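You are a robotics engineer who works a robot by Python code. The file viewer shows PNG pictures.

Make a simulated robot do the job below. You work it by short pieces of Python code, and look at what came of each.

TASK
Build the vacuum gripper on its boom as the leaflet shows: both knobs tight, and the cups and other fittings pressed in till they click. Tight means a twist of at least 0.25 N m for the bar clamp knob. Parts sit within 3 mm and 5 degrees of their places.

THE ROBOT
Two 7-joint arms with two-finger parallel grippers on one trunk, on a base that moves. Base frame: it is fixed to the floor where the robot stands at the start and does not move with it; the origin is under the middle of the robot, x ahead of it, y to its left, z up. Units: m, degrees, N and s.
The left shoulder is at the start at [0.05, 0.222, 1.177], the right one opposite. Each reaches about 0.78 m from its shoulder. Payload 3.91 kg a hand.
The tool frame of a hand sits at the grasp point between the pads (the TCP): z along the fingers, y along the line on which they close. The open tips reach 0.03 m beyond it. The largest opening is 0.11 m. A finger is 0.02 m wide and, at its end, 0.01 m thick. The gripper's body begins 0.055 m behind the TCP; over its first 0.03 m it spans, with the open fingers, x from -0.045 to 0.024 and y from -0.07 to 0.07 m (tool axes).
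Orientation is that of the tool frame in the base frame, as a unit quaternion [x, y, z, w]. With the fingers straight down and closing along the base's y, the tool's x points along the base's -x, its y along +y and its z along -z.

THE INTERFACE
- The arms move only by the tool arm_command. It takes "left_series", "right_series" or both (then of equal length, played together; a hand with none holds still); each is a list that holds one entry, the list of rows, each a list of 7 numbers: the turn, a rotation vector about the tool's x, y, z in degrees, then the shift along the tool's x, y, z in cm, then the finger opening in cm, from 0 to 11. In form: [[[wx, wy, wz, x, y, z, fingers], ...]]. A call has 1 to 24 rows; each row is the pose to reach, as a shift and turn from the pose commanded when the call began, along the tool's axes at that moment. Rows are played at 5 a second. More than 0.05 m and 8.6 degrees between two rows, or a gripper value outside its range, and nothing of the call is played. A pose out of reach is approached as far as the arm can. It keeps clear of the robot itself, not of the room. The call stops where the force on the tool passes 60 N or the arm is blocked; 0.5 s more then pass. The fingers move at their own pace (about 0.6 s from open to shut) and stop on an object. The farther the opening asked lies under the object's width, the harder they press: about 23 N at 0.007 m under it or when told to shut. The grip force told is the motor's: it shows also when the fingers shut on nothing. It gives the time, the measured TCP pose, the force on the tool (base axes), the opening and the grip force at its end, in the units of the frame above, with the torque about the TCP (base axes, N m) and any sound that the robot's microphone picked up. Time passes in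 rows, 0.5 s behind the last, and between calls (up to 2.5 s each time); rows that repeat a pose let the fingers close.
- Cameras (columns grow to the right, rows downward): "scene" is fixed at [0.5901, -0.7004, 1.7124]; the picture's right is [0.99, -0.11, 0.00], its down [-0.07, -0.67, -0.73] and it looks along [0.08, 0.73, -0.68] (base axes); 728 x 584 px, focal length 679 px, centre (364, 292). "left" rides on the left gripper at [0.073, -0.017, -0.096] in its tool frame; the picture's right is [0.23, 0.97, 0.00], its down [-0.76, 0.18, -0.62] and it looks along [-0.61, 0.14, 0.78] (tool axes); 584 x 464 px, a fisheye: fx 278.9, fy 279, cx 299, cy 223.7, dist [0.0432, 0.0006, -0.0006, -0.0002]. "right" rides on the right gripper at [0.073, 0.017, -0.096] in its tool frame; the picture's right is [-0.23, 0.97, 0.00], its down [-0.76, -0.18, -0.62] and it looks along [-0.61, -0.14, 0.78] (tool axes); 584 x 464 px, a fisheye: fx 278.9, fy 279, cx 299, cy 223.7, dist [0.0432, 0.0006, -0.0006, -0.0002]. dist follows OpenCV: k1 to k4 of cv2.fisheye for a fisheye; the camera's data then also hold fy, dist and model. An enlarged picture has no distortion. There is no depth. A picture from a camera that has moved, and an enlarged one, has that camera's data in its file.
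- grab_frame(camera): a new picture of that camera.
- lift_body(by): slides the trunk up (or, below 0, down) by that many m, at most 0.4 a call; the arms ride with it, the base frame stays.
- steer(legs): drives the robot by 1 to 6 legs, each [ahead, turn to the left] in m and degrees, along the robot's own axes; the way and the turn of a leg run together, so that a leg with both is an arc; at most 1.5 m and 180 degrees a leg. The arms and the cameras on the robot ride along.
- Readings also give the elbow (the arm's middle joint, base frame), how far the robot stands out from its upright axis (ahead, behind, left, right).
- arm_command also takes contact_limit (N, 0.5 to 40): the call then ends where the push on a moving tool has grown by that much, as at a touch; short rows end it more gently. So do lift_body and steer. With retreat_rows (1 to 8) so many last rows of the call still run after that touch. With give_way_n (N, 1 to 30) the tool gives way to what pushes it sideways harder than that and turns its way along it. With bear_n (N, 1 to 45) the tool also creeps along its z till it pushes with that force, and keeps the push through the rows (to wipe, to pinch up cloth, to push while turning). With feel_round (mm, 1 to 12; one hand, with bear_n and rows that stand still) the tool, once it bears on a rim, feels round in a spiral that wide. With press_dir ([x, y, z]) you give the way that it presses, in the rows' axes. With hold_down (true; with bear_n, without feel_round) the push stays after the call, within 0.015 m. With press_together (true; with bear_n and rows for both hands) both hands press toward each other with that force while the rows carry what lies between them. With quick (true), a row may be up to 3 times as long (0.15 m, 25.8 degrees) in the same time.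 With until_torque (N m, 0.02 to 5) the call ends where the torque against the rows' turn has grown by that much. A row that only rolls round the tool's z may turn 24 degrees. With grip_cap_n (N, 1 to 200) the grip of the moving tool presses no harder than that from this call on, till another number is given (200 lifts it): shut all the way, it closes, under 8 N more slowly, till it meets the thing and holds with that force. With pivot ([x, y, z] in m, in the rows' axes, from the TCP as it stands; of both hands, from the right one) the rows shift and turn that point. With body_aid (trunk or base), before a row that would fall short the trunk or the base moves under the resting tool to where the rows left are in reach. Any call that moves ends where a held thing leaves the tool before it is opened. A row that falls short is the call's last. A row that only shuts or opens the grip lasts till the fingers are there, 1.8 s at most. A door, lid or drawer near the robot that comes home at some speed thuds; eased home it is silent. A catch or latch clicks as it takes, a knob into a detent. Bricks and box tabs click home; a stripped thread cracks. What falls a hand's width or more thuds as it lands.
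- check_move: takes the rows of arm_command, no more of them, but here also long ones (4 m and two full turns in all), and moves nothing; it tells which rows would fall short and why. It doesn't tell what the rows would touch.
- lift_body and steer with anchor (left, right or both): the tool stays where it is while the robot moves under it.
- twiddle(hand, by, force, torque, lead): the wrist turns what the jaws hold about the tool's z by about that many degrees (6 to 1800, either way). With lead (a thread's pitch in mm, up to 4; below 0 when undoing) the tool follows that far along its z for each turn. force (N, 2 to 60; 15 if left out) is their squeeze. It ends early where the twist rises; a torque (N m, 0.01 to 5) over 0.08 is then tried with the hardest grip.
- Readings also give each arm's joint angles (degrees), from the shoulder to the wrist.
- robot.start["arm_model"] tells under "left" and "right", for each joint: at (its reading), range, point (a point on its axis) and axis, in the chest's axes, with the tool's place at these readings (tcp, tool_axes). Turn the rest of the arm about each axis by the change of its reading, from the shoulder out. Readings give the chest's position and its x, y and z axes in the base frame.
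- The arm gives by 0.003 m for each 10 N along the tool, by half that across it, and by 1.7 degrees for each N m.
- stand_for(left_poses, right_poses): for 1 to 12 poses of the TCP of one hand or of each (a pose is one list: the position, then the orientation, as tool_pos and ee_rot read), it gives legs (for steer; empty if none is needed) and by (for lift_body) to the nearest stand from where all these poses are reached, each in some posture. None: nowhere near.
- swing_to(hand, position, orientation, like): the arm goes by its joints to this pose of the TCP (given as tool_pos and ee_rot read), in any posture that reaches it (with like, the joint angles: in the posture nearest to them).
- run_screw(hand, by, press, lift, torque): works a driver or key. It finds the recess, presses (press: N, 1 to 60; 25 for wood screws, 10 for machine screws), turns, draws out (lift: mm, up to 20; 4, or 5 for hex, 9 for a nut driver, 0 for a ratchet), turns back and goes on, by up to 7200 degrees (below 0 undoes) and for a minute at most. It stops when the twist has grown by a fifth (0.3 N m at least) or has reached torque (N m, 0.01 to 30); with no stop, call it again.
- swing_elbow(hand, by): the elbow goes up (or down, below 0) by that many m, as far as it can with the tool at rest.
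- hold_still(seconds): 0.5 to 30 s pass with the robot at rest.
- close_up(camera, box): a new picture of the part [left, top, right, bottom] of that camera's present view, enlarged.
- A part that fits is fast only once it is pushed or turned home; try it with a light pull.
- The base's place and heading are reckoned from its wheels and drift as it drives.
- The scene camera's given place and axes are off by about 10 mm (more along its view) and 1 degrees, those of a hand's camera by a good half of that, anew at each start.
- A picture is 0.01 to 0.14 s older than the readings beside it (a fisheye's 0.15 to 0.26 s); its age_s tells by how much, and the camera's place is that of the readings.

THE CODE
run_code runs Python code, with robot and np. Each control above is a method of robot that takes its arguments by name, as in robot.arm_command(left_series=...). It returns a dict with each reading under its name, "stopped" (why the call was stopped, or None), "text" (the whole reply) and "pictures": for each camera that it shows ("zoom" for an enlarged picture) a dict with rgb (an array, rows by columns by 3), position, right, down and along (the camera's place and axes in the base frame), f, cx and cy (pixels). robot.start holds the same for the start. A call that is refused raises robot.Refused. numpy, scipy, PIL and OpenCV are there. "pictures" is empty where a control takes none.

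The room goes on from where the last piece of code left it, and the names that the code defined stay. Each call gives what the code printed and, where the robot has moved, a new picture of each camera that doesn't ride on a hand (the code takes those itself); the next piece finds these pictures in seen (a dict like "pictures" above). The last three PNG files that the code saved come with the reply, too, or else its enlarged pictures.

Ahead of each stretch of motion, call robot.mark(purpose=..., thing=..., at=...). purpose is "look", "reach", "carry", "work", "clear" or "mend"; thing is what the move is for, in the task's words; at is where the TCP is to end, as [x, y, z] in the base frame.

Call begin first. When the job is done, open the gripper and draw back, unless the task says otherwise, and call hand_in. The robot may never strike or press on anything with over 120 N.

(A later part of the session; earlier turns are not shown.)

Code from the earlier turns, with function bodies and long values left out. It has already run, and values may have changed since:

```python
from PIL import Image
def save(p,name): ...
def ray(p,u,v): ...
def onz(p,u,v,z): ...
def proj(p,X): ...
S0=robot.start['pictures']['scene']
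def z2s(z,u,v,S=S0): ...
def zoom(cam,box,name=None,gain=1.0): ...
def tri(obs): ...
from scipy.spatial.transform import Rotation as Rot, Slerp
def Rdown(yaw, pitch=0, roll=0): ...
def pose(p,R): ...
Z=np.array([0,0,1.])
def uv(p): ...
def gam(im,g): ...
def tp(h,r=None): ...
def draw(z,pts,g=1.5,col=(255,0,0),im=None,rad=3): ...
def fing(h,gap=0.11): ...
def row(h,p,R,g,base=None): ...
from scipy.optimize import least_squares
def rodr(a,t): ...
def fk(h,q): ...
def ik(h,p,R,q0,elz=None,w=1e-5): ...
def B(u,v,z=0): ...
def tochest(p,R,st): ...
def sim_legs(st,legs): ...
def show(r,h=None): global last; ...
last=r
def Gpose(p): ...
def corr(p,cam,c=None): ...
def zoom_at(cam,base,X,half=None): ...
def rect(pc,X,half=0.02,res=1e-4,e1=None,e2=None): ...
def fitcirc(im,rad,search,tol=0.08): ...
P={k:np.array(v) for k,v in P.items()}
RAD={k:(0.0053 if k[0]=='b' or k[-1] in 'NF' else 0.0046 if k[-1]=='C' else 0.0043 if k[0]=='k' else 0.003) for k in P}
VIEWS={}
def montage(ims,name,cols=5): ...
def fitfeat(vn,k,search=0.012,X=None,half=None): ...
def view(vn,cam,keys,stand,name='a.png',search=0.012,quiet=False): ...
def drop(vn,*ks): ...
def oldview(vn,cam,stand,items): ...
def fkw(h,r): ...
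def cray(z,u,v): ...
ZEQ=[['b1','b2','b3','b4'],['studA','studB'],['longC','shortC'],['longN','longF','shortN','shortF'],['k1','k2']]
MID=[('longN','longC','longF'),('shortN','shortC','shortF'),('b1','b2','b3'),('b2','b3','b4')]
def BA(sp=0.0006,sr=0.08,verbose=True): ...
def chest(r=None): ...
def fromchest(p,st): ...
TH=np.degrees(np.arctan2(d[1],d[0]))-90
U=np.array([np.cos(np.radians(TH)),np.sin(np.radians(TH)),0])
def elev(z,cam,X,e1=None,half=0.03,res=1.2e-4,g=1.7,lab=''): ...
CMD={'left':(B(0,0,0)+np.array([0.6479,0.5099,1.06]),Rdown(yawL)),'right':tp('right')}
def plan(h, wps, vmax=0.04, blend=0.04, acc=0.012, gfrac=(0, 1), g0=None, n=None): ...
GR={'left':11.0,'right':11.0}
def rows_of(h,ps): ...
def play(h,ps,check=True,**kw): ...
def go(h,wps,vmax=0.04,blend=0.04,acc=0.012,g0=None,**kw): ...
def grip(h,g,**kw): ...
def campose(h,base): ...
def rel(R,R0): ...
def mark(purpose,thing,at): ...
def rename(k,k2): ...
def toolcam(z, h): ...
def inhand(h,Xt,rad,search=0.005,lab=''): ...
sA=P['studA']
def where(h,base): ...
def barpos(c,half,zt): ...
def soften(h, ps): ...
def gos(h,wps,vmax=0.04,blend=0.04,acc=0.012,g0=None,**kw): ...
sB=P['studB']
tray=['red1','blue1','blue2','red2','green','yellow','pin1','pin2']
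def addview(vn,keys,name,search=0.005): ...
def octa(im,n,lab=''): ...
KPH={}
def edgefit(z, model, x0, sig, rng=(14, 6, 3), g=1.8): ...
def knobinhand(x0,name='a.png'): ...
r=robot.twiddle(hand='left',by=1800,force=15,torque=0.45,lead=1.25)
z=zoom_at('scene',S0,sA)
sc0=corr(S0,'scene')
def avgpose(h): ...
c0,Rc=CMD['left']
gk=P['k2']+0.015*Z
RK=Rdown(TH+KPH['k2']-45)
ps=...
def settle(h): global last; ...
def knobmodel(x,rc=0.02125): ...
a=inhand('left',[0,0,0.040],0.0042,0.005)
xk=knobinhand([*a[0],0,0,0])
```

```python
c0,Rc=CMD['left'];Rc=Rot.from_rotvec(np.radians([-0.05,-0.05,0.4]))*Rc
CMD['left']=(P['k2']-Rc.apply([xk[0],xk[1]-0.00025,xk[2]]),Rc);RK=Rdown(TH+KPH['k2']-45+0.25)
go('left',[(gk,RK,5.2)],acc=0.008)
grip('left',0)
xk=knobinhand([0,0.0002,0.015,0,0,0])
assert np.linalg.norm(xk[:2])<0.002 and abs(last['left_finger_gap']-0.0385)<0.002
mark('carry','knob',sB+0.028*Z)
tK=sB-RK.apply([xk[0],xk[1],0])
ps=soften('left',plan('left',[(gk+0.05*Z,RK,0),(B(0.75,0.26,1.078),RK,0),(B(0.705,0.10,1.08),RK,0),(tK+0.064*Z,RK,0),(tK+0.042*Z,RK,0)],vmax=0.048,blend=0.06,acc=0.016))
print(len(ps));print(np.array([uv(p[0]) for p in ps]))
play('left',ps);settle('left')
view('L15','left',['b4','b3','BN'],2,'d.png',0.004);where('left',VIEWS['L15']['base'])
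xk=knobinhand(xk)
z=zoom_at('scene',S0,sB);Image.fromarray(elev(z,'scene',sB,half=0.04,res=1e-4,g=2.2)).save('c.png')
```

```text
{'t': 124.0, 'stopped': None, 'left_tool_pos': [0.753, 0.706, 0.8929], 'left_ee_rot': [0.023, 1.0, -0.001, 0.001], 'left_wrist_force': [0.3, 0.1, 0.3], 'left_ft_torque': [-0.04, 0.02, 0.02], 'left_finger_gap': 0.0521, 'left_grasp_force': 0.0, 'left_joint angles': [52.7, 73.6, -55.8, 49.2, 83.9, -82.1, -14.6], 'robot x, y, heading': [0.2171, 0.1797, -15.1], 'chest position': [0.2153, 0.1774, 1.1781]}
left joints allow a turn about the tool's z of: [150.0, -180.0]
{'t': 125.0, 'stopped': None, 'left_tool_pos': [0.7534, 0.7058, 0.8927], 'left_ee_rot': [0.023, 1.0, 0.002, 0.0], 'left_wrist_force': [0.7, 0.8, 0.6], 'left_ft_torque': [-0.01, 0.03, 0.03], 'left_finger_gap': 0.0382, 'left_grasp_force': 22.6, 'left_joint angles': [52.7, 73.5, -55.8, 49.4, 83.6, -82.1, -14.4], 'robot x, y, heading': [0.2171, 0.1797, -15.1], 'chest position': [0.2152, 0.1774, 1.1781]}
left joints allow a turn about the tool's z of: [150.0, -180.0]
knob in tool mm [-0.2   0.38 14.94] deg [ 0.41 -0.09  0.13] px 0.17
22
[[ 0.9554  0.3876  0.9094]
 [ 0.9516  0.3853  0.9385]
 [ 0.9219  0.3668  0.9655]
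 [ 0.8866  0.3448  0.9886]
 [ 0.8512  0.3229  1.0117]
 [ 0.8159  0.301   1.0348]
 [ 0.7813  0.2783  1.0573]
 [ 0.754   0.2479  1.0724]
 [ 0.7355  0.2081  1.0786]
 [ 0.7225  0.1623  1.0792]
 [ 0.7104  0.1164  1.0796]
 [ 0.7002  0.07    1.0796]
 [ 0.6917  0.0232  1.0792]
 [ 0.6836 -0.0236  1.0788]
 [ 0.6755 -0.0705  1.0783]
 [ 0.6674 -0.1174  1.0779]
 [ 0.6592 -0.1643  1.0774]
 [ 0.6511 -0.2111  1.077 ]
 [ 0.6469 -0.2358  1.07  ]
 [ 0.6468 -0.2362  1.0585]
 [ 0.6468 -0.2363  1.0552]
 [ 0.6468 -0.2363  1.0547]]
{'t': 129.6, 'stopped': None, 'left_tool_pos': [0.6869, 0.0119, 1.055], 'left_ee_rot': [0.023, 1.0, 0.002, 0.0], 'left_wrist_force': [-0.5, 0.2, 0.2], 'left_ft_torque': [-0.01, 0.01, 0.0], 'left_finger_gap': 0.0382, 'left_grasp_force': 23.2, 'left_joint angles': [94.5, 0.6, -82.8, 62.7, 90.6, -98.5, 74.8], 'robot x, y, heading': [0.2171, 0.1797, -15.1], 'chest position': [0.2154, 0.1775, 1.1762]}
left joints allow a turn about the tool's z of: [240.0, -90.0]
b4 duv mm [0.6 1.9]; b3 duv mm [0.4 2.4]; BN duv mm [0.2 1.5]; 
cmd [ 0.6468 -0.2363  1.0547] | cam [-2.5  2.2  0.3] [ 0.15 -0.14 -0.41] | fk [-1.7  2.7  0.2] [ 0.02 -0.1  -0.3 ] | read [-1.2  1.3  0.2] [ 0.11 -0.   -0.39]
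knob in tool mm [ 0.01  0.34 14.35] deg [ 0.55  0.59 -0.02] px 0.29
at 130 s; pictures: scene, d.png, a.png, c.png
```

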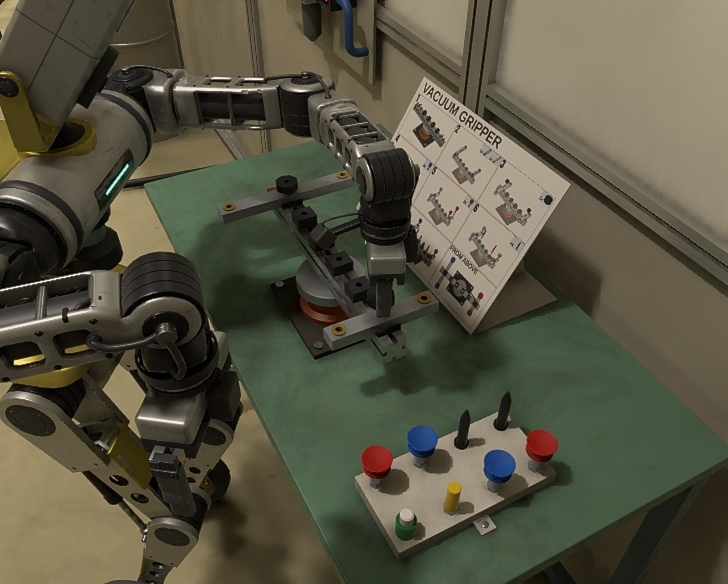

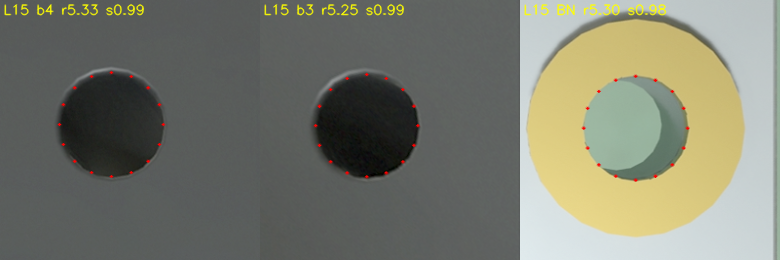

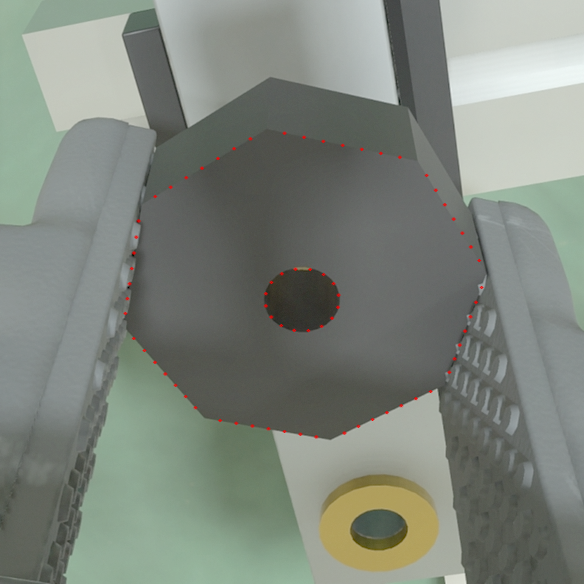

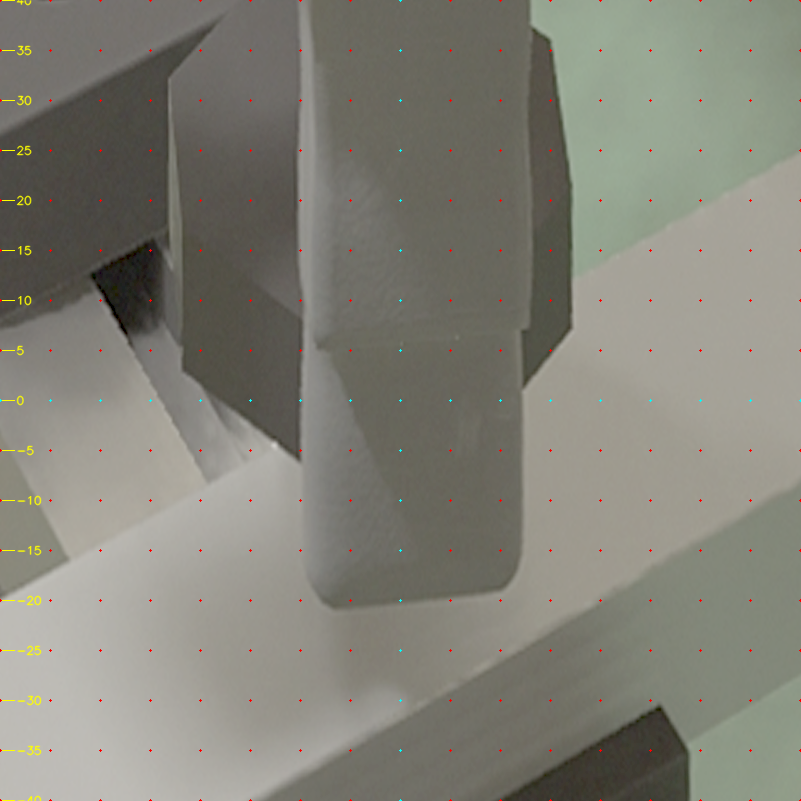

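```python
def locate(vn,keys=None,sz=0.0006,quiet=False):
    vw=VIEWS[vn];h=vw['cam'];keys=keys or list(vw['obs']);L=[tp(h,vw['read']),fkw(h,vw['read']),campose(h,vw['base'])]
    p0=np.mean([l[0] for l in L],0);Rm=Rot.concatenate([l[1] for l in L]).mean();tc=toolcam(vw['base'],h);oc,Rcam=Gpose(tc)
    X=np.array([P[k] for k in keys]);d=np.array([vw['obs'][k] for k in keys])
    def f(x):
        R=Rot.from_rotvec(x[3:])*Rm;Y=Rcam.inv().apply(R.inv().apply(X-p0-x[:3])-oc)
        return np.r_[(Y-d*np.linalg.norm(Y,axis=1)[:,None]).ravel()/0.00015,x[:2]/0.003,x[2]/sz,x[3:]/np.radians([0.08,0.08,0.15])]
    s_=least_squares(f,np.zeros(6),x_scale=1e-3);x=s_.x;p=p0+x[:3];R=Rot.from_rotvec(x[3:])*Rm
    if not quiet: print('true-cmd',np.round(1000*uv(p-CMD[h][0]),2),rel(R,CMD[h][1]),'true-read',np.round(1000*uv(x[:3]),2),np.round(np.degrees(x[3:]),2),'res',np.round(0.15*np.linalg.norm(s_.fun[:-6].reshape(-1,3),axis=1),2))
    return p,R
CMD['left']=locate('L15');RK=Rdown(TH+KPH['k2']-45)
tK=sB-RK.apply([-0.0002,0.0002,0])
ps=[(tK+z*Z,RK,0) for z in (0.0415,0.040,0.038,0.036,0.034,0.032,0.030,0.028,0.026,0.024)]
r=play('left',ps,contact_limit=5)
view('L16','left',['b4','b3','BN'],2,'d.png',0.004);p,R=locate('L16');print(uv(p-sB))
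xk=knobinhand(xk)
z=zoom_at('scene',S0,sB);Image.fromarray(elev(z,'scene',sB,half=0.04,res=1e-4,g=2.2)).save('c.png')
```

```text
true-cmd [-2.65  0.66 -0.38] [ 0.07 -0.09 -0.45] true-read [-0.83 -1.41 -0.61] [-0.02 -0.01 -0.09] res [0.05 0.07 0.03]
{'t': 132.9, 'stopped': "stopped in row 10 (left hand): the force on the tool changed by as much as was asked; the commanded pose now lies on the row's line, as far along as the tool got", 'left_tool_pos': [0.6887, 0.0112, 1.0415], 'left_ee_rot': [0.019, 1.0, 0.002, 0.001], 'left_wrist_force': [0.1, 0.1, 0.5], 'left_ft_torque': [0.02, -0.04, 0.02], 'left_finger_gap': 0.0382, 'left_grasp_force': 23.0, 'left_joint angles': [93.0, 0.8, -83.3, 62.5, 89.4, -97.4, 74.8], 'robot x, y, heading': [0.2171, 0.1797, -15.1], 'chest position': [0.2154, 0.1775, 1.1761]}
left joints allow a turn about the tool's z of: [240.0, -90.0]
stopped in row 10 (left hand): the force on the tool changed by as much as was asked; the commanded pose now lies on the row's line, as far along as the tool got
b4 duv mm [1.5 0.1]; b3 duv mm [ 1.2 -0.1]; BN duv mm [1.8 0.2]; 
true-cmd [ 0.18  0.06 -1.59] [-0.14 -0.05 -0.  ] true-read [-0.92 -0.74 -0.7 ] [-0.02 -0.01 -0.08] res [0.05 0.07 0.03]
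[ 0.     -0.0004  0.0272]
knob in tool mm [-0.24  0.34 14.76] deg [ 0.27  0.24 -0.04] px 0.18
at 133 s; pictures: scene, d.png, a.png, c.png
```

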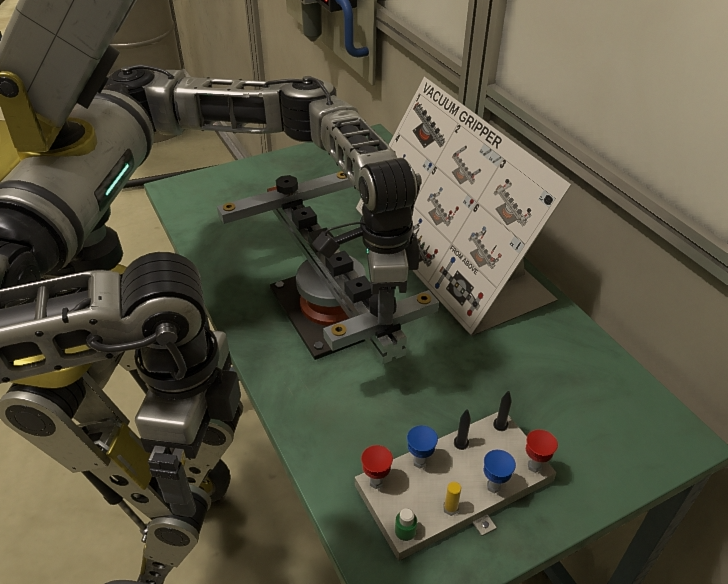

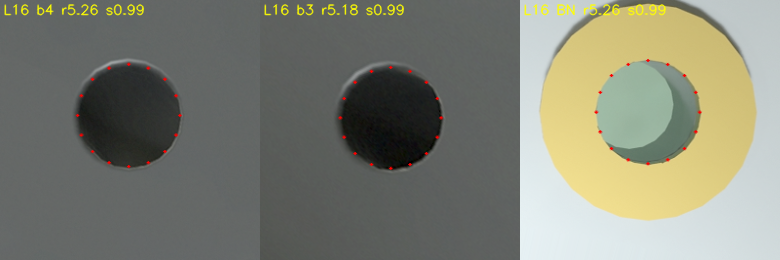

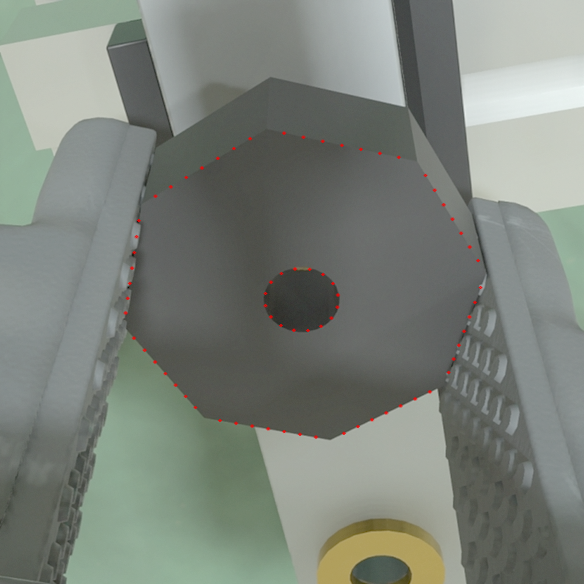

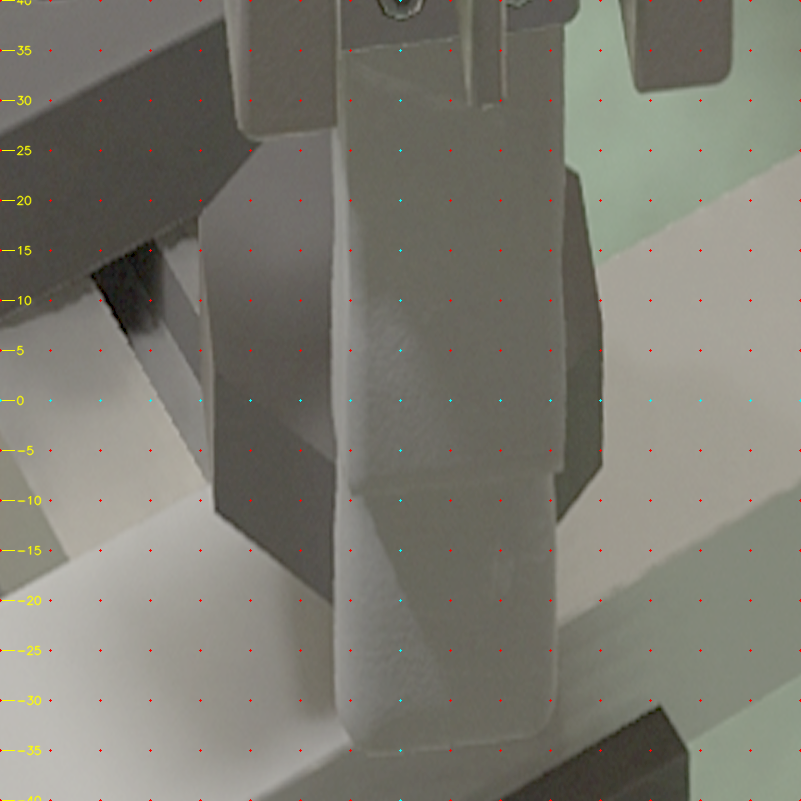

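```python
mark('work','knob',sB+0.022*Z)
r=robot.twiddle(hand='left',by=1800,force=15,torque=0.45,lead=1.25);show(r,'left');CMD['left']=avgpose('left');GR['left']=100*r['left_finger_gap']
save(robot.grab_frame(camera='left')['pictures']['left'],'b.png')
z=zoom_at('scene',S0,sB);Image.fromarray(elev(z,'scene',sB,half=0.04,res=1e-4,g=2.2)).save('c.png')
```

```text
{'t': 192.9, 'stopped': 'the twist at the wrist rose to the torque asked for', 'left_tool_pos': [0.6871, 0.0121, 1.0352], 'left_ee_rot': [0.887, 0.463, 0.0, 0.0], 'left_wrist_force': [0.2, 0.4, 0.0], 'left_ft_torque': [-0.04, -0.03, -0.02], 'left_finger_gap': 0.0587, 'left_grasp_force': 0.0, 'left_joint angles': [77.2, -4.6, -56.5, 63.2, 60.9, -113.2, -52.1], 'robot x, y, heading': [0.2171, 0.1797, -15.1], 'chest position': [0.2154, 0.1775, 1.1762]}
fingers rolled: 1443.0
strokes: 10
stopped: the twist at the wrist rose to the torque asked for
at 193 s; pictures: scene, b.png, c.png
```

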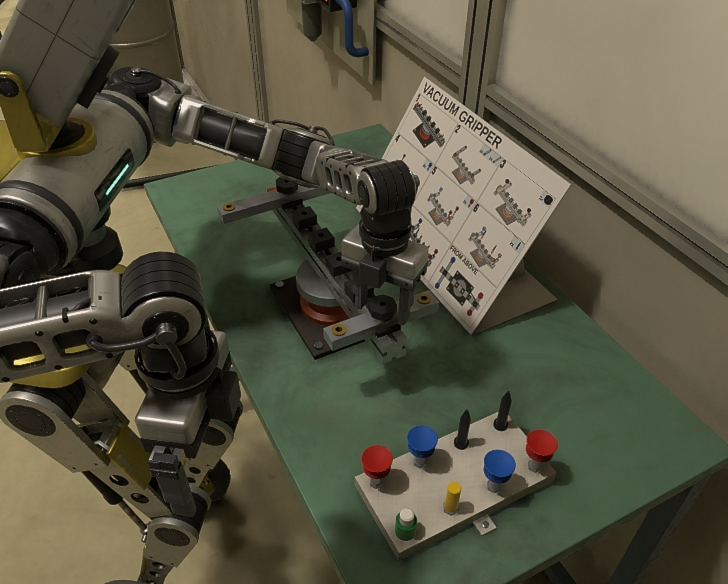

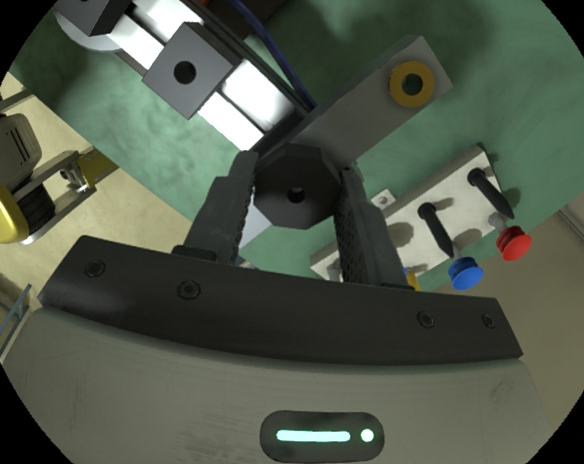

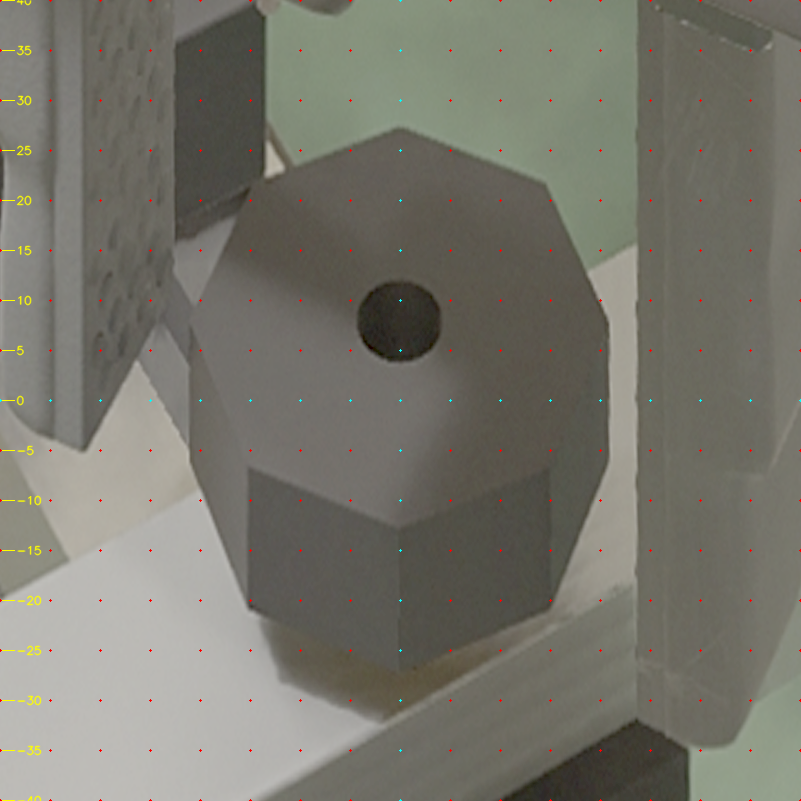

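```python
sc3=corr(VIEWS['S3']['base'],'scene')
for k in ('pin1','pin2'):
    d=Gpose(sc3)[1].apply(VIEWS['S3']['obs'][k]);P[k]=sc3['position']+d*(0.955-sc3['position'][2])/d[2];RAD[k]=0.002
montage([fitfeat('L9',k,0.006)[0] for k in('pin1','pin2')],'d.png')
for k,c_ in (('kA',sA),('kB',sB)):P[k]=c_+0.0079*Z;RAD[k]=0.0042
view('L17','left',['b4','BF','kB','pin1','pin2','red2','blue2'],2,'a.png',0.005)
view('S4','scene',['AN','BN','BF','kA','kB'],2,'b.png',0.003)
ZEQ+=[['AN','AF','BN','BF'],['kA','kB'],['red1','red2','blue1','blue2'],['pin1','pin2']];MID+=[('AN','kA','AF'),('BN','kB','BF')][:0]
VIEWS['L11']['obs']={};drop('S3','green')
BA(verbose=['L9','L17','S3','S4','L15','L16']+tray+['AN','BN','BF','kA','kB','b1','b4','studA','studB'])
z3_=VIEWS['S3']['z']
montage([elev(z3_[k],'scene',P[k]-0.035*Z,half=0.05,res=2e-4,lab=k+' -35') for k in('blue1','pin1','green','yellow')]+[elev(VIEWS['L9']['z'][k],'left',P[k]-0.035*Z,half=0.05,res=2e-4,lab=k+' -35') for k in('red2','pin2')],'c.png',3)
```

```text
b4 duv mm [-2.5  1.2]; BF duv mm [-2.   0.9]; kB duv mm [-2.5  1. ]; pin1 duv mm [-3.4 -2.4]; pin2 duv mm [-2.6 -2.5]; red2 duv mm [-2.6 -1.5]; blue2 duv mm [-2.8 -1. ]; 
AN duv mm [ 0.4 -0.1]; BN duv mm [ 0.1 -0. ]; BF duv mm [ 0.1 -0.1]; kA duv mm [-0.  -0.1]; kB duv mm [-0.1  0.1]; 
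cost 42.0 w 0.0096
left [ 0.34 -0.39  0.26] [2.  3.8 6.3] sd [0.06 0.05 0.05] [0.2 0.2 0.3]
right [-0.15  0.03  0.02] [1.9 6.9 0.8] sd [0.27 0.14 0.1 ] [0.5 0.7 0.4]
scene [-0.07  0.63  0.01] [-16.4   1.    6. ] sd [0.05 0.05 0.06] [1.1 1.  1.7]
stands {0: array([-0.0018, -0.0007, -0.0078]), 1: array([-0.0011, -0.002 , -0.0072])}
L9 res [0.  0.  0.  0.  0.  0.1 0.  0.  0.1 0. ] (array([-0.02,  0.02, -0.12]), array([-0.3, -0.5,  0.1]))
S3 res [0.  0.  0.1 0.  0.1 0.  0. ] 
L15 res [0.  0.  0.1] (array([-0.04, -0.02,  0.  ]), array([ 0.7, -0.4, -0.6]))
L16 res [0.  0.1 0.1] (array([ 0.03,  0.03, -0.01]), array([-1. ,  0.2,  0.4]))
L17 res [0.  0.  0.  0.1 0.  0.1 0.1] (array([ 0.02, -0.05,  0.11]), array([ 2. ,  0.5, -0.2]))
S4 res [0. 0. 0. 0. 0.] 
AN [0.4554 0.3084 1.0025] [0.5357 0.1247 1.0025] [0.5 0.8 0.5]
BF [0.7559 0.0386 1.0025] [ 0.7195 -0.235   1.0025] [0.5 0.4 0.5]
BN [ 0.6217 -0.013   1.0025] [ 0.5757 -0.2351  1.0025] [0.4 0.4 0.5]
b1 [0.5862 0.2784 0.9993] [0.6471 0.0497 0.9993] [0.3 0.3 0.4]
b4 [0.6617 0.0827 0.9993] [ 0.6473 -0.1601  0.9993] [0.3 0.3 0.4]
blue1 [ 0.7206 -0.1676  0.9384] [ 0.6126 -0.4148  0.9384] [0.5 0.6 0.5]
blue2 [ 0.8145 -0.2171  0.9384] [ 0.6825 -0.4947  0.9384] [0.6 0.6 0.5]
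kA [0.5593 0.3484 1.0214] [0.647  0.1247 1.0214] [0.4 0.8 0.5]
kB [0.6886 0.0128 1.0214] [ 0.6474 -0.235   1.0214] [0.4 0.4 0.5]
pin1 [ 0.7858 -0.1425  0.9574] [ 0.6825 -0.4148  0.9574] [0.6 0.5 0.5]
pin2 [ 0.8511 -0.1174  0.9574] [ 0.7524 -0.4148  0.9574] [0.6 0.5 0.5]
red1 [ 0.6553 -0.1928  0.9384] [ 0.5426 -0.4149  0.9384] [0.6 0.6 0.5]
red2 [ 0.8798 -0.1921  0.9384] [ 0.7525 -0.4947  0.9384] [0.7 0.6 0.5]
studA [0.5593 0.3485 1.0135] [0.6471 0.1248 1.0135] [0.3 0.3 0.4]
studB [0.6887 0.0127 1.0135] [ 0.6474 -0.235   1.0135] [0.4 0.3 0.4]
yellow [ 0.7492 -0.2423  0.9313] [ 0.6125 -0.4948  0.9313] [0.6 0.7 0.6]
at 193 s; pictures: a.png, b.png, c.png
```

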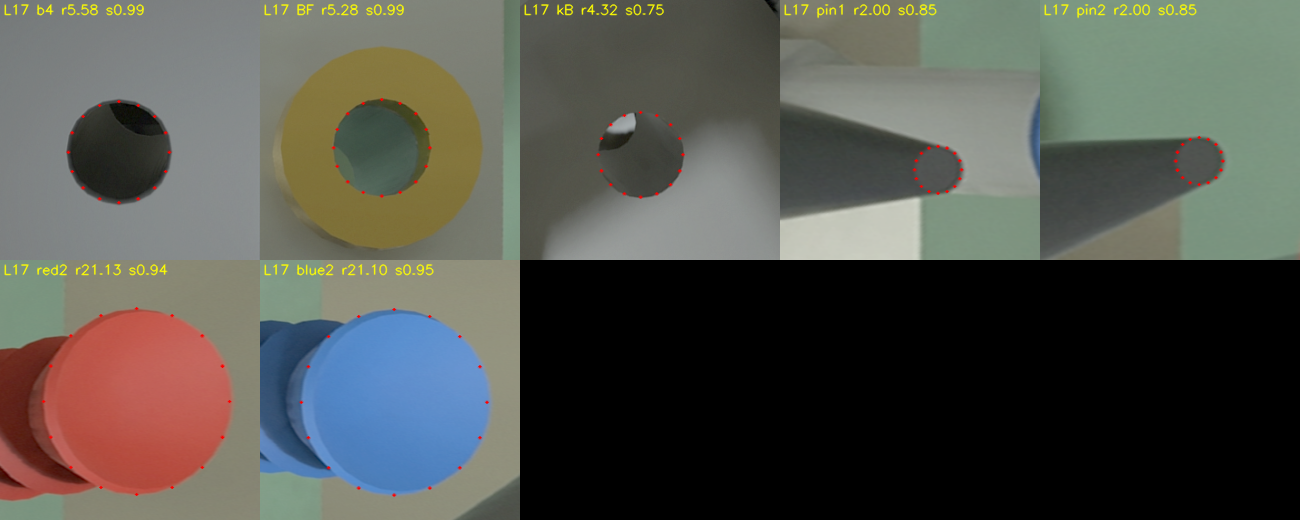

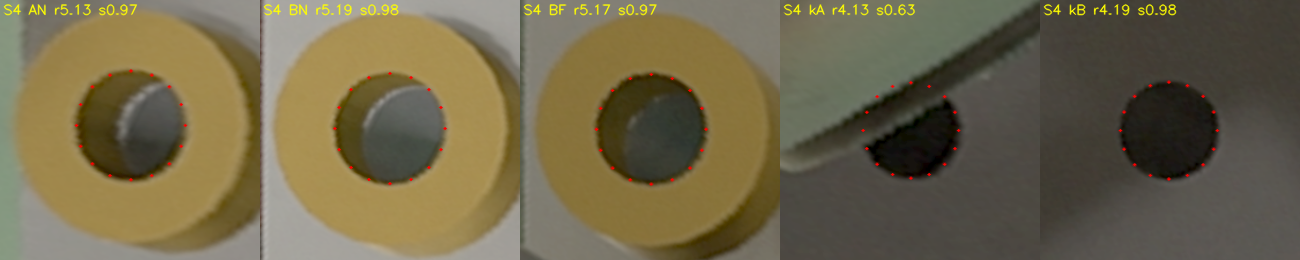

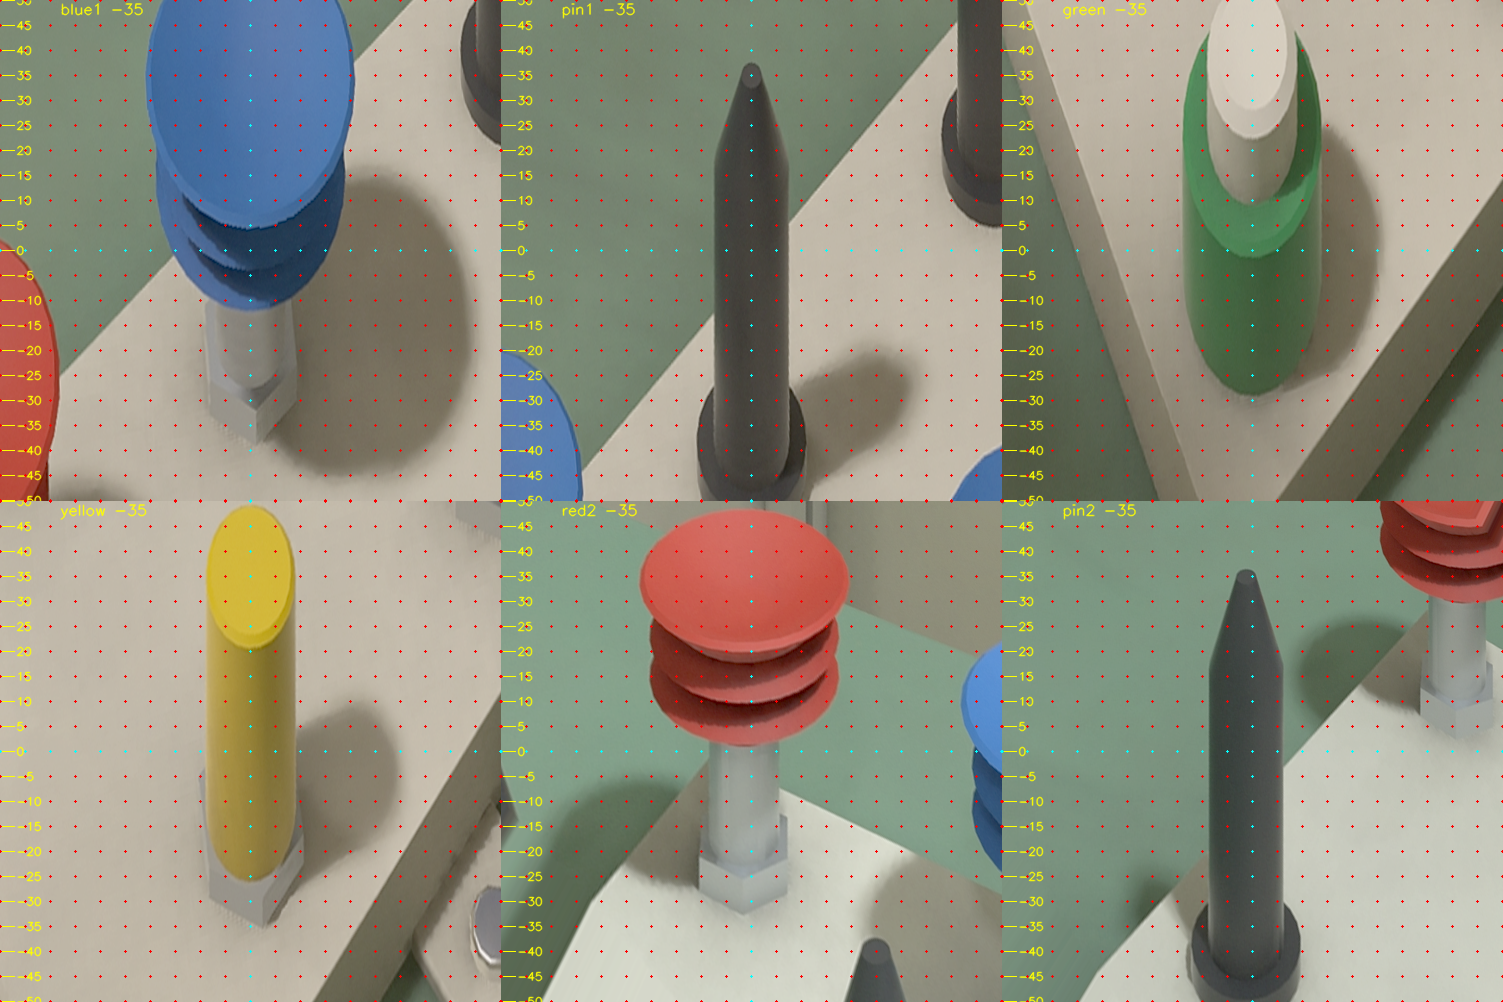

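```python
P['green']=B(0.5425,-0.4948,0.923);P['AF']=B(0.7595,0.1248,1.0025);P['AN']=B(0.5355,0.1248,1.0025);sA=P['studA'];sB=P['studB']
st=chest();print(st,uv(np.array(st[:3])))
TR=dict(red2=(0.7525,-0.4947,0.943),red2hi=(0.7525,-0.4947,1.0),red1=(0.5426,-0.415,0.943),green=(0.5425,-0.495,0.912),AF=(0.7595,0.125,1.09),AN=(0.5355,0.125,1.09),BN=(0.5757,-0.235,1.09),BNlo=(0.5757,-0.235,1.066),b4=(0.647,-0.16,1.13),b3=(0.647,-0.09,1.035))
for legs in ([[0,50]],[[0,58]],[[0.04,0],[-0.03,55]],[[0.03,0],[0,50]]):
    x,y,hd=sim_legs(st[:3],legs);s2=(x,y,hd,st[3]);print(legs,uv(np.array([x,y,0])),hd-TH)
    for k,t in TR.items():
        p,R=tochest(B(*t),Rdown(TH),s2)
        q,e,pts=ik('right',p,R,[90,60,-90,80,90,-90,60],elz=t[2]+0.19-st[3]-0.03 if t[2]>1.02 else 0)
        print('  ',k,np.round(q),round(e,4),np.round(pts[3],3),'d',round(np.linalg.norm(pts[5]-pts[1]),3),np.round(p,3))
```

```text
(0.2154, 0.1775, np.float64(-15.022949800505137), 1.1762) [  0.2647   0.0885 -15.0229]
[[0, 50]] [0.2647 0.0885 0.    ] 13.967458724107551
   red2 [  90.   84. -100.   53.   96.  -82.  -18.] 0.0 [ 0.101 -0.516 -0.004] d 0.543 [ 0.333 -0.684 -0.233]
   red2hi [ 90.  85. -87.  53.  88. -93. -17.] 0.0 [ 0.097 -0.517  0.001] d 0.541 [ 0.333 -0.684 -0.176]
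   red1 [ 89. 129. -98. 115.  87. -82.  -0.] 0.0 [-0.123 -0.465  0.   ] d 0.35 [ 0.148 -0.556 -0.233]
   green [  88.  125. -103.   95.   90.  -75.  -16.] 0.0 [-0.103 -0.478  0.   ] d 0.425 [ 0.129 -0.633 -0.264]
   AF [105.  23. -93.  81. 103. -95.  73.] 0.0 [ 0.323 -0.318  0.073] d 0.472 [ 0.489 -0.084 -0.086]
   AN [104.  21. -80. 124. 110. -95. 118.] 0.0 [ 0.325 -0.312  0.074] d 0.311 [ 0.272 -0.03  -0.086]
   BN [ 60. 115. -42. 135. 113. -95.  40.] 0.0 [-0.042 -0.497  0.07 ] d 0.262 [ 0.224 -0.389 -0.086]
   BNlo [ 69. 113. -54. 137. 108. -95.  41.] 0.0 [-0.04  -0.503  0.047] d 0.254 [ 0.224 -0.389 -0.11 ]
   b4 [ 169.   73. -147.  122.  116.  -99.   55.] 0.0 [ 0.084 -0.504  0.091] d 0.318 [ 0.311 -0.333 -0.046]
   b3 [ 99.  72. -89. 130.  98. -95.  72.] 0.0 [ 0.16  -0.499  0.018] d 0.285 [ 0.328 -0.265 -0.141]
[[0, 58]] [0.2647 0.0885 0.    ] 21.96745872410755
   red2 [ 85.  97. -96.  56.  97. -81. -19.] 0.0 [ 0.034 -0.52  -0.001] d 0.536 [ 0.234 -0.723 -0.233]
   red2hi [ 91.  98. -88.  57.  88. -93. -19.] 0.0 [ 0.03 -0.52  0.  ] d 0.534 [ 0.234 -0.723 -0.176]
   red1 [ 89. 142. -98. 114.  87. -82.  -6.] 0.0 [-0.173 -0.42   0.   ] d 0.352 [ 0.069 -0.571 -0.233]
   green [  89.  136. -104.   94.   90.  -75.  -21.] 0.0 [-0.152 -0.442  0.   ] d 0.429 [ 0.039 -0.645 -0.264]
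   AF [107.  35. -94.  90. 104. -95.  78.] 0.0 [ 0.295 -0.376  0.073] d 0.441 [ 0.473 -0.151 -0.086]
   AN [105.  29. -80. 130. 111. -94. 124.] 0.0 [ 0.308 -0.351  0.074] d 0.284 [ 0.265 -0.067 -0.086]
   BN [ 71. 130. -53. 138. 114. -95.  34.] 0.0 [-0.116 -0.459  0.071] d 0.249 [ 0.167 -0.416 -0.086]
   BNlo [ 77. 129. -62. 139. 109. -95.  36.] 0.0 [-0.115 -0.466  0.048] d 0.24 [ 0.167 -0.416 -0.11 ]
   b4 [ 33. 115. -13. 127. 120. -94.  50.] 0.0 [ 0.002 -0.495  0.111] d 0.297 [ 0.262 -0.373 -0.046]
   b3 [109.  85. -97. 136.  99. -97.  73.] 0.0 [ 0.092 -0.517  0.012] d 0.258 [ 0.288 -0.309 -0.141]
[[0.04, 0], [-0.03, 55]] [0.2685 0.0692 0.    ] 18.96745872410755
   red2 [ 84.  95. -94.  63.  95. -81. -14.] 0.0 [ 0.045 -0.52  -0.001] d 0.521 [ 0.274 -0.691 -0.233]
   red2hi [ 92.  95. -88.  63.  88. -93. -13.] 0.0 [ 0.042 -0.52   0.   ] d 0.52 [ 0.274 -0.691 -0.176]
   red1 [ 89. 139. -99. 119.  86. -82.  -0.] 0.0 [-0.16  -0.434  0.   ] d 0.332 [ 0.102 -0.547 -0.233]
   green [  89.  134. -104.  100.   88.  -75.  -15.] 0.0 [-0.143 -0.45   0.   ] d 0.408 [ 0.076 -0.623 -0.264]
   AF [106.  27. -93.  85. 104. -95.  77.] 0.0 [ 0.314 -0.34   0.073] d 0.459 [ 0.482 -0.107 -0.086]
   AN [105.  22. -80. 125. 110. -95. 123.] 0.0 [ 0.323 -0.316  0.074] d 0.308 [ 0.271 -0.034 -0.086]
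   BN [ 67. 122. -47. 139. 115. -95.  42.] 0.0 [-0.079 -0.481  0.071] d 0.241 [ 0.192 -0.388 -0.086]
   BNlo [ 74. 120. -58. 141. 110. -95.  43.] 0.0 [-0.077 -0.488  0.047] d 0.232 [ 0.192 -0.388 -0.11 ]
   b4 [ 170.   82. -141.  127.  114. -107.   63.] 0.0001 [ 0.075 -0.515  0.05 ] d 0.298 [ 0.283 -0.34  -0.046]
   b3 [102.  76. -91. 134.  99. -96.  77.] 0.0 [ 0.138 -0.507  0.018] d 0.266 [ 0.306 -0.274 -0.141]
[[0.03, 0], [0, 50]] [0.289  0.0708 0.    ] 13.967458724107551
   red2 [ 85.  91. -94.  66.  94. -82. -11.] 0.0 [ 0.064 -0.52  -0.003] d 0.513 [ 0.313 -0.661 -0.233]
   red2hi [ 92.  92. -89.  67.  89. -93. -11.] 0.0 [ 0.061 -0.52   0.001] d 0.512 [ 0.313 -0.661 -0.176]
   red1 [ 89. 134. -99. 121.  86. -82.   1.] 0.0 [-0.144 -0.449  0.   ] d 0.323 [ 0.129 -0.533 -0.233]
   green [  88.  130. -104.  102.   88.  -75.  -14.] 0.0 [-0.127 -0.462  0.   ] d 0.4 [ 0.109 -0.61  -0.264]
   AF [105.  21. -92.  84. 104. -95.  78.] 0.0 [ 0.326 -0.309  0.073] d 0.461 [ 0.47  -0.061 -0.086]
   AN [104.  15. -79. 123. 109. -95. 124.] 0.0 [ 0.332 -0.283  0.074] d 0.313 [ 0.252 -0.007 -0.086]
   BN [ 62. 117. -41. 141. 116. -95.  44.] 0.0 [-0.053 -0.493  0.07 ] d 0.235 [ 0.204 -0.366 -0.086]
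   BNlo [ 71. 115. -53. 143. 110. -95.  45.] 0.0 [-0.049 -0.499  0.047] d 0.226 [ 0.204 -0.366 -0.11 ]
   b4 [ 170.   73. -145.  128.  118.  -98.   60.] 0.0 [ 0.083 -0.503  0.094] d 0.295 [ 0.292 -0.31  -0.046]
   b3 [ 98.  70. -87. 134.  99. -95.  79.] 0.0 [ 0.171 -0.494  0.019] d 0.264 [ 0.309 -0.242 -0.141]
at 193 s; pictures: none, as the robot has not moved
```

```python
st=chest();park=fromchest(np.array([0.36,0.22,0]),st);park[2]=1.13
mark('clear','knob',park)
r=robot.lift_body(by=0.055);show(r,'left')
CMD['left']=avgpose('left');c0,Rc=CMD['left'];print(uv(c0));assert c0[2]>1.08
go('left',[(park,Rdown(-100),5.9)])
mark('reach','blue cup',P['blue1'])
r=robot.steer(legs=[[0.0,50.0]]);show(r)
STAND=3
pl3=robot.grab_frame(camera='left')['pictures']['left']; pr3=robot.grab_frame(camera='right')['pictures']['right']
Image.fromarray(np.hstack([pl3['rgb'],pr3['rgb']])).save('a.png')
```

```text
{'t': 194.2, 'stopped': None, 'left_tool_pos': [0.6875, 0.0121, 1.0897], 'left_ee_rot': [0.887, 0.463, 0.001, 0.001], 'left_wrist_force': [0.2, 0.6, 0.5], 'left_ft_torque': [0.0, -0.02, 0.01], 'left_finger_gap': 0.0587, 'left_grasp_force': 0.0, 'left_joint angles': [77.1, -4.5, -56.7, 63.1, 61.0, -112.9, -52.0], 'robot x, y, heading': [0.2171, 0.1797, -15.1], 'chest position': [0.217, 0.1769, 1.2318]}

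[ 0.6472 -0.2352  1.0903]
{'t': 196.6, 'stopped': None, 'left_tool_pos': [0.6175, 0.2962, 1.1298], 'left_ee_rot': [0.764, 0.645, -0.001, 0.0], 'left_wrist_force': [0.3, 0.0, 0.5], 'left_ft_torque': [0.03, -0.03, -0.03], 'left_finger_gap': 0.0587, 'left_grasp_force': 0.1, 'left_joint angles': [91.5, 57.9, -73.0, 121.9, 100.6, -104.9, -19.2], 'robot x, y, heading': [0.2171, 0.1797, -15.1], 'chest position': [0.2168, 0.1771, 1.2313]}
left joints allow a turn about the tool's z of: [150.0, -190.0]
{'t': 199.3, 'stopped': None, 'left_tool_pos': [0.382, 0.5622, 1.1308], 'left_ee_rot': [0.419, 0.908, -0.001, 0.001], 'left_wrist_force': [-0.2, -0.4, 0.1], 'left_ft_torque': [0.01, 0.02, 0.03], 'left_finger_gap': 0.0587, 'left_grasp_force': 0.0, 'left_joint angles': [91.5, 57.9, -73.0, 121.8, 100.6, -104.9, -19.2], 'right_tool_pos': [0.7309, 0.0681, 1.2033], 'right_ee_rot': [-0.302, 0.953, 0.001, -0.001], 'right_wrist_force': [0.2, -0.6, 0.5], 'right_ft_torque': [0.02, 0.0, 0.02], 'right_finger_gap': 0.1098, 'right_grasp_force': 0.0, 'right_joint angles': [-8.8, 116.2, 21.9, 106.0, 118.3, -93.6, 24.0], 'robot x, y, heading': [0.2167, 0.1745, 35.0], 'chest position': [0.217, 0.1768, 1.2313]}
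at 199 s; pictures: scene, a.png
```

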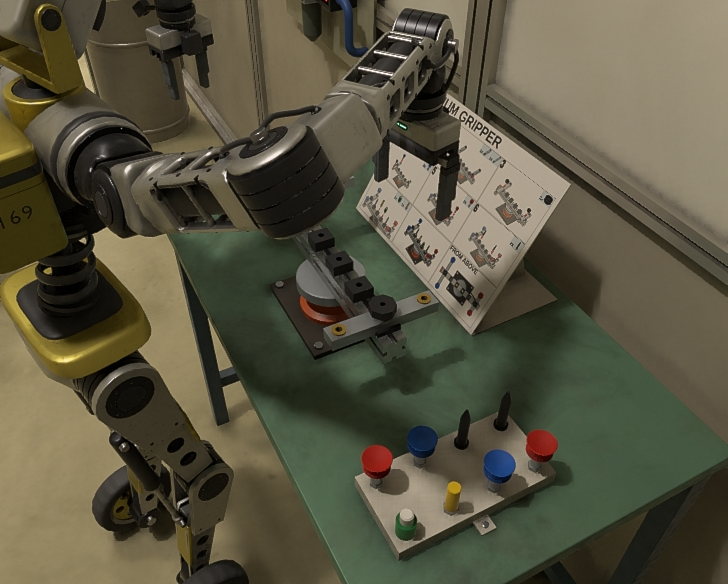

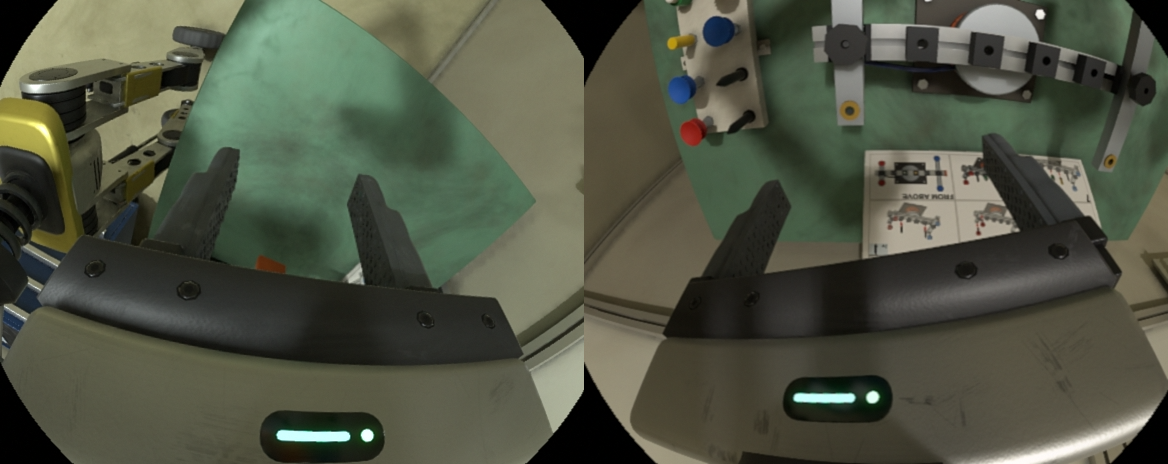

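```python
settle('right')
view('R2','right',['b1','b2','b3','b4','kA','kB','AF','BF','blue1','blue2','red2','yellow','pin1','pin2'],3,'a.png',0.008)
st=chest();q0=np.array(last['right_joint angles'])
for z,elz in ((1.03,0.0),):
    p,R=tochest(P['blue1']*[1,1,0]+z*Z,Rdown(TH),st);q,e,pts=ik('right',p,R,[90,60,-90,80,90,-90,0],elz=elz);print(z,np.round(q),e)
    for t in np.linspace(0,1,9):
        pp,M,pts=fk('right',q0+t*(q-q0));print('  ',uv(fromchest(pp,st)),np.round(M[:,2],2),uv(fromchest(pts[3],st)))
```

```text
b1 duv mm [-1.4  4.5]; b2 duv mm [-0.8  4.4]; b3 duv mm [-0.4  4.3]; b4 duv mm [0.3 4.2]; kA duv mm [-2.2  4.6]; kB duv mm [1.1 4.1]; AF duv mm [-2.2  5.8]; BF duv mm [1.  4.9]; blue1 duv mm [2.6 4.5]; blue2 duv mm [3.2 5.5]; red2 duv mm [2.9 6.4]; yellow duv mm [3.2 5.3]; pin1 duv mm [2.5 5.2]; pin2 duv mm [2.2 5.9]; 
1.03 [ 90. 117. -92. 106.  90. -88.   3.] 2.2783230117186892e-06
   [ 0.7073 -0.1988  1.2019] [-0.  0. -1.] [ 0.471  -0.3619  1.3649]
   [ 0.7044 -0.2445  1.201 ] [ 0.02 -0.06 -1.  ] [ 0.4445 -0.3707  1.3662]
   [ 0.6956 -0.2894  1.1958] [ 0.03 -0.1  -0.99] [ 0.418  -0.3795  1.3615]
   [ 0.6818 -0.3309  1.1844] [ 0.03 -0.12 -0.99] [ 0.3929 -0.3879  1.3508]
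   [ 0.6651 -0.3664  1.1658] [ 0.03 -0.13 -0.99] [ 0.3702 -0.3955  1.3346]
   [ 0.6476 -0.3938  1.1397] [ 0.02 -0.11 -0.99] [ 0.3512 -0.4019  1.3135]
   [ 0.6317 -0.4114  1.107 ] [ 0.01 -0.09 -1.  ] [ 0.3367 -0.4067  1.2885]
   [ 0.6196 -0.4185  1.0697] [ 0.01 -0.05 -1.  ] [ 0.3275 -0.4097  1.2607]
   [ 0.6126 -0.4148  1.03  ] [-0.  0. -1.] [ 0.3241 -0.4107  1.2313]
at 200 s; pictures: scene, a.png
```

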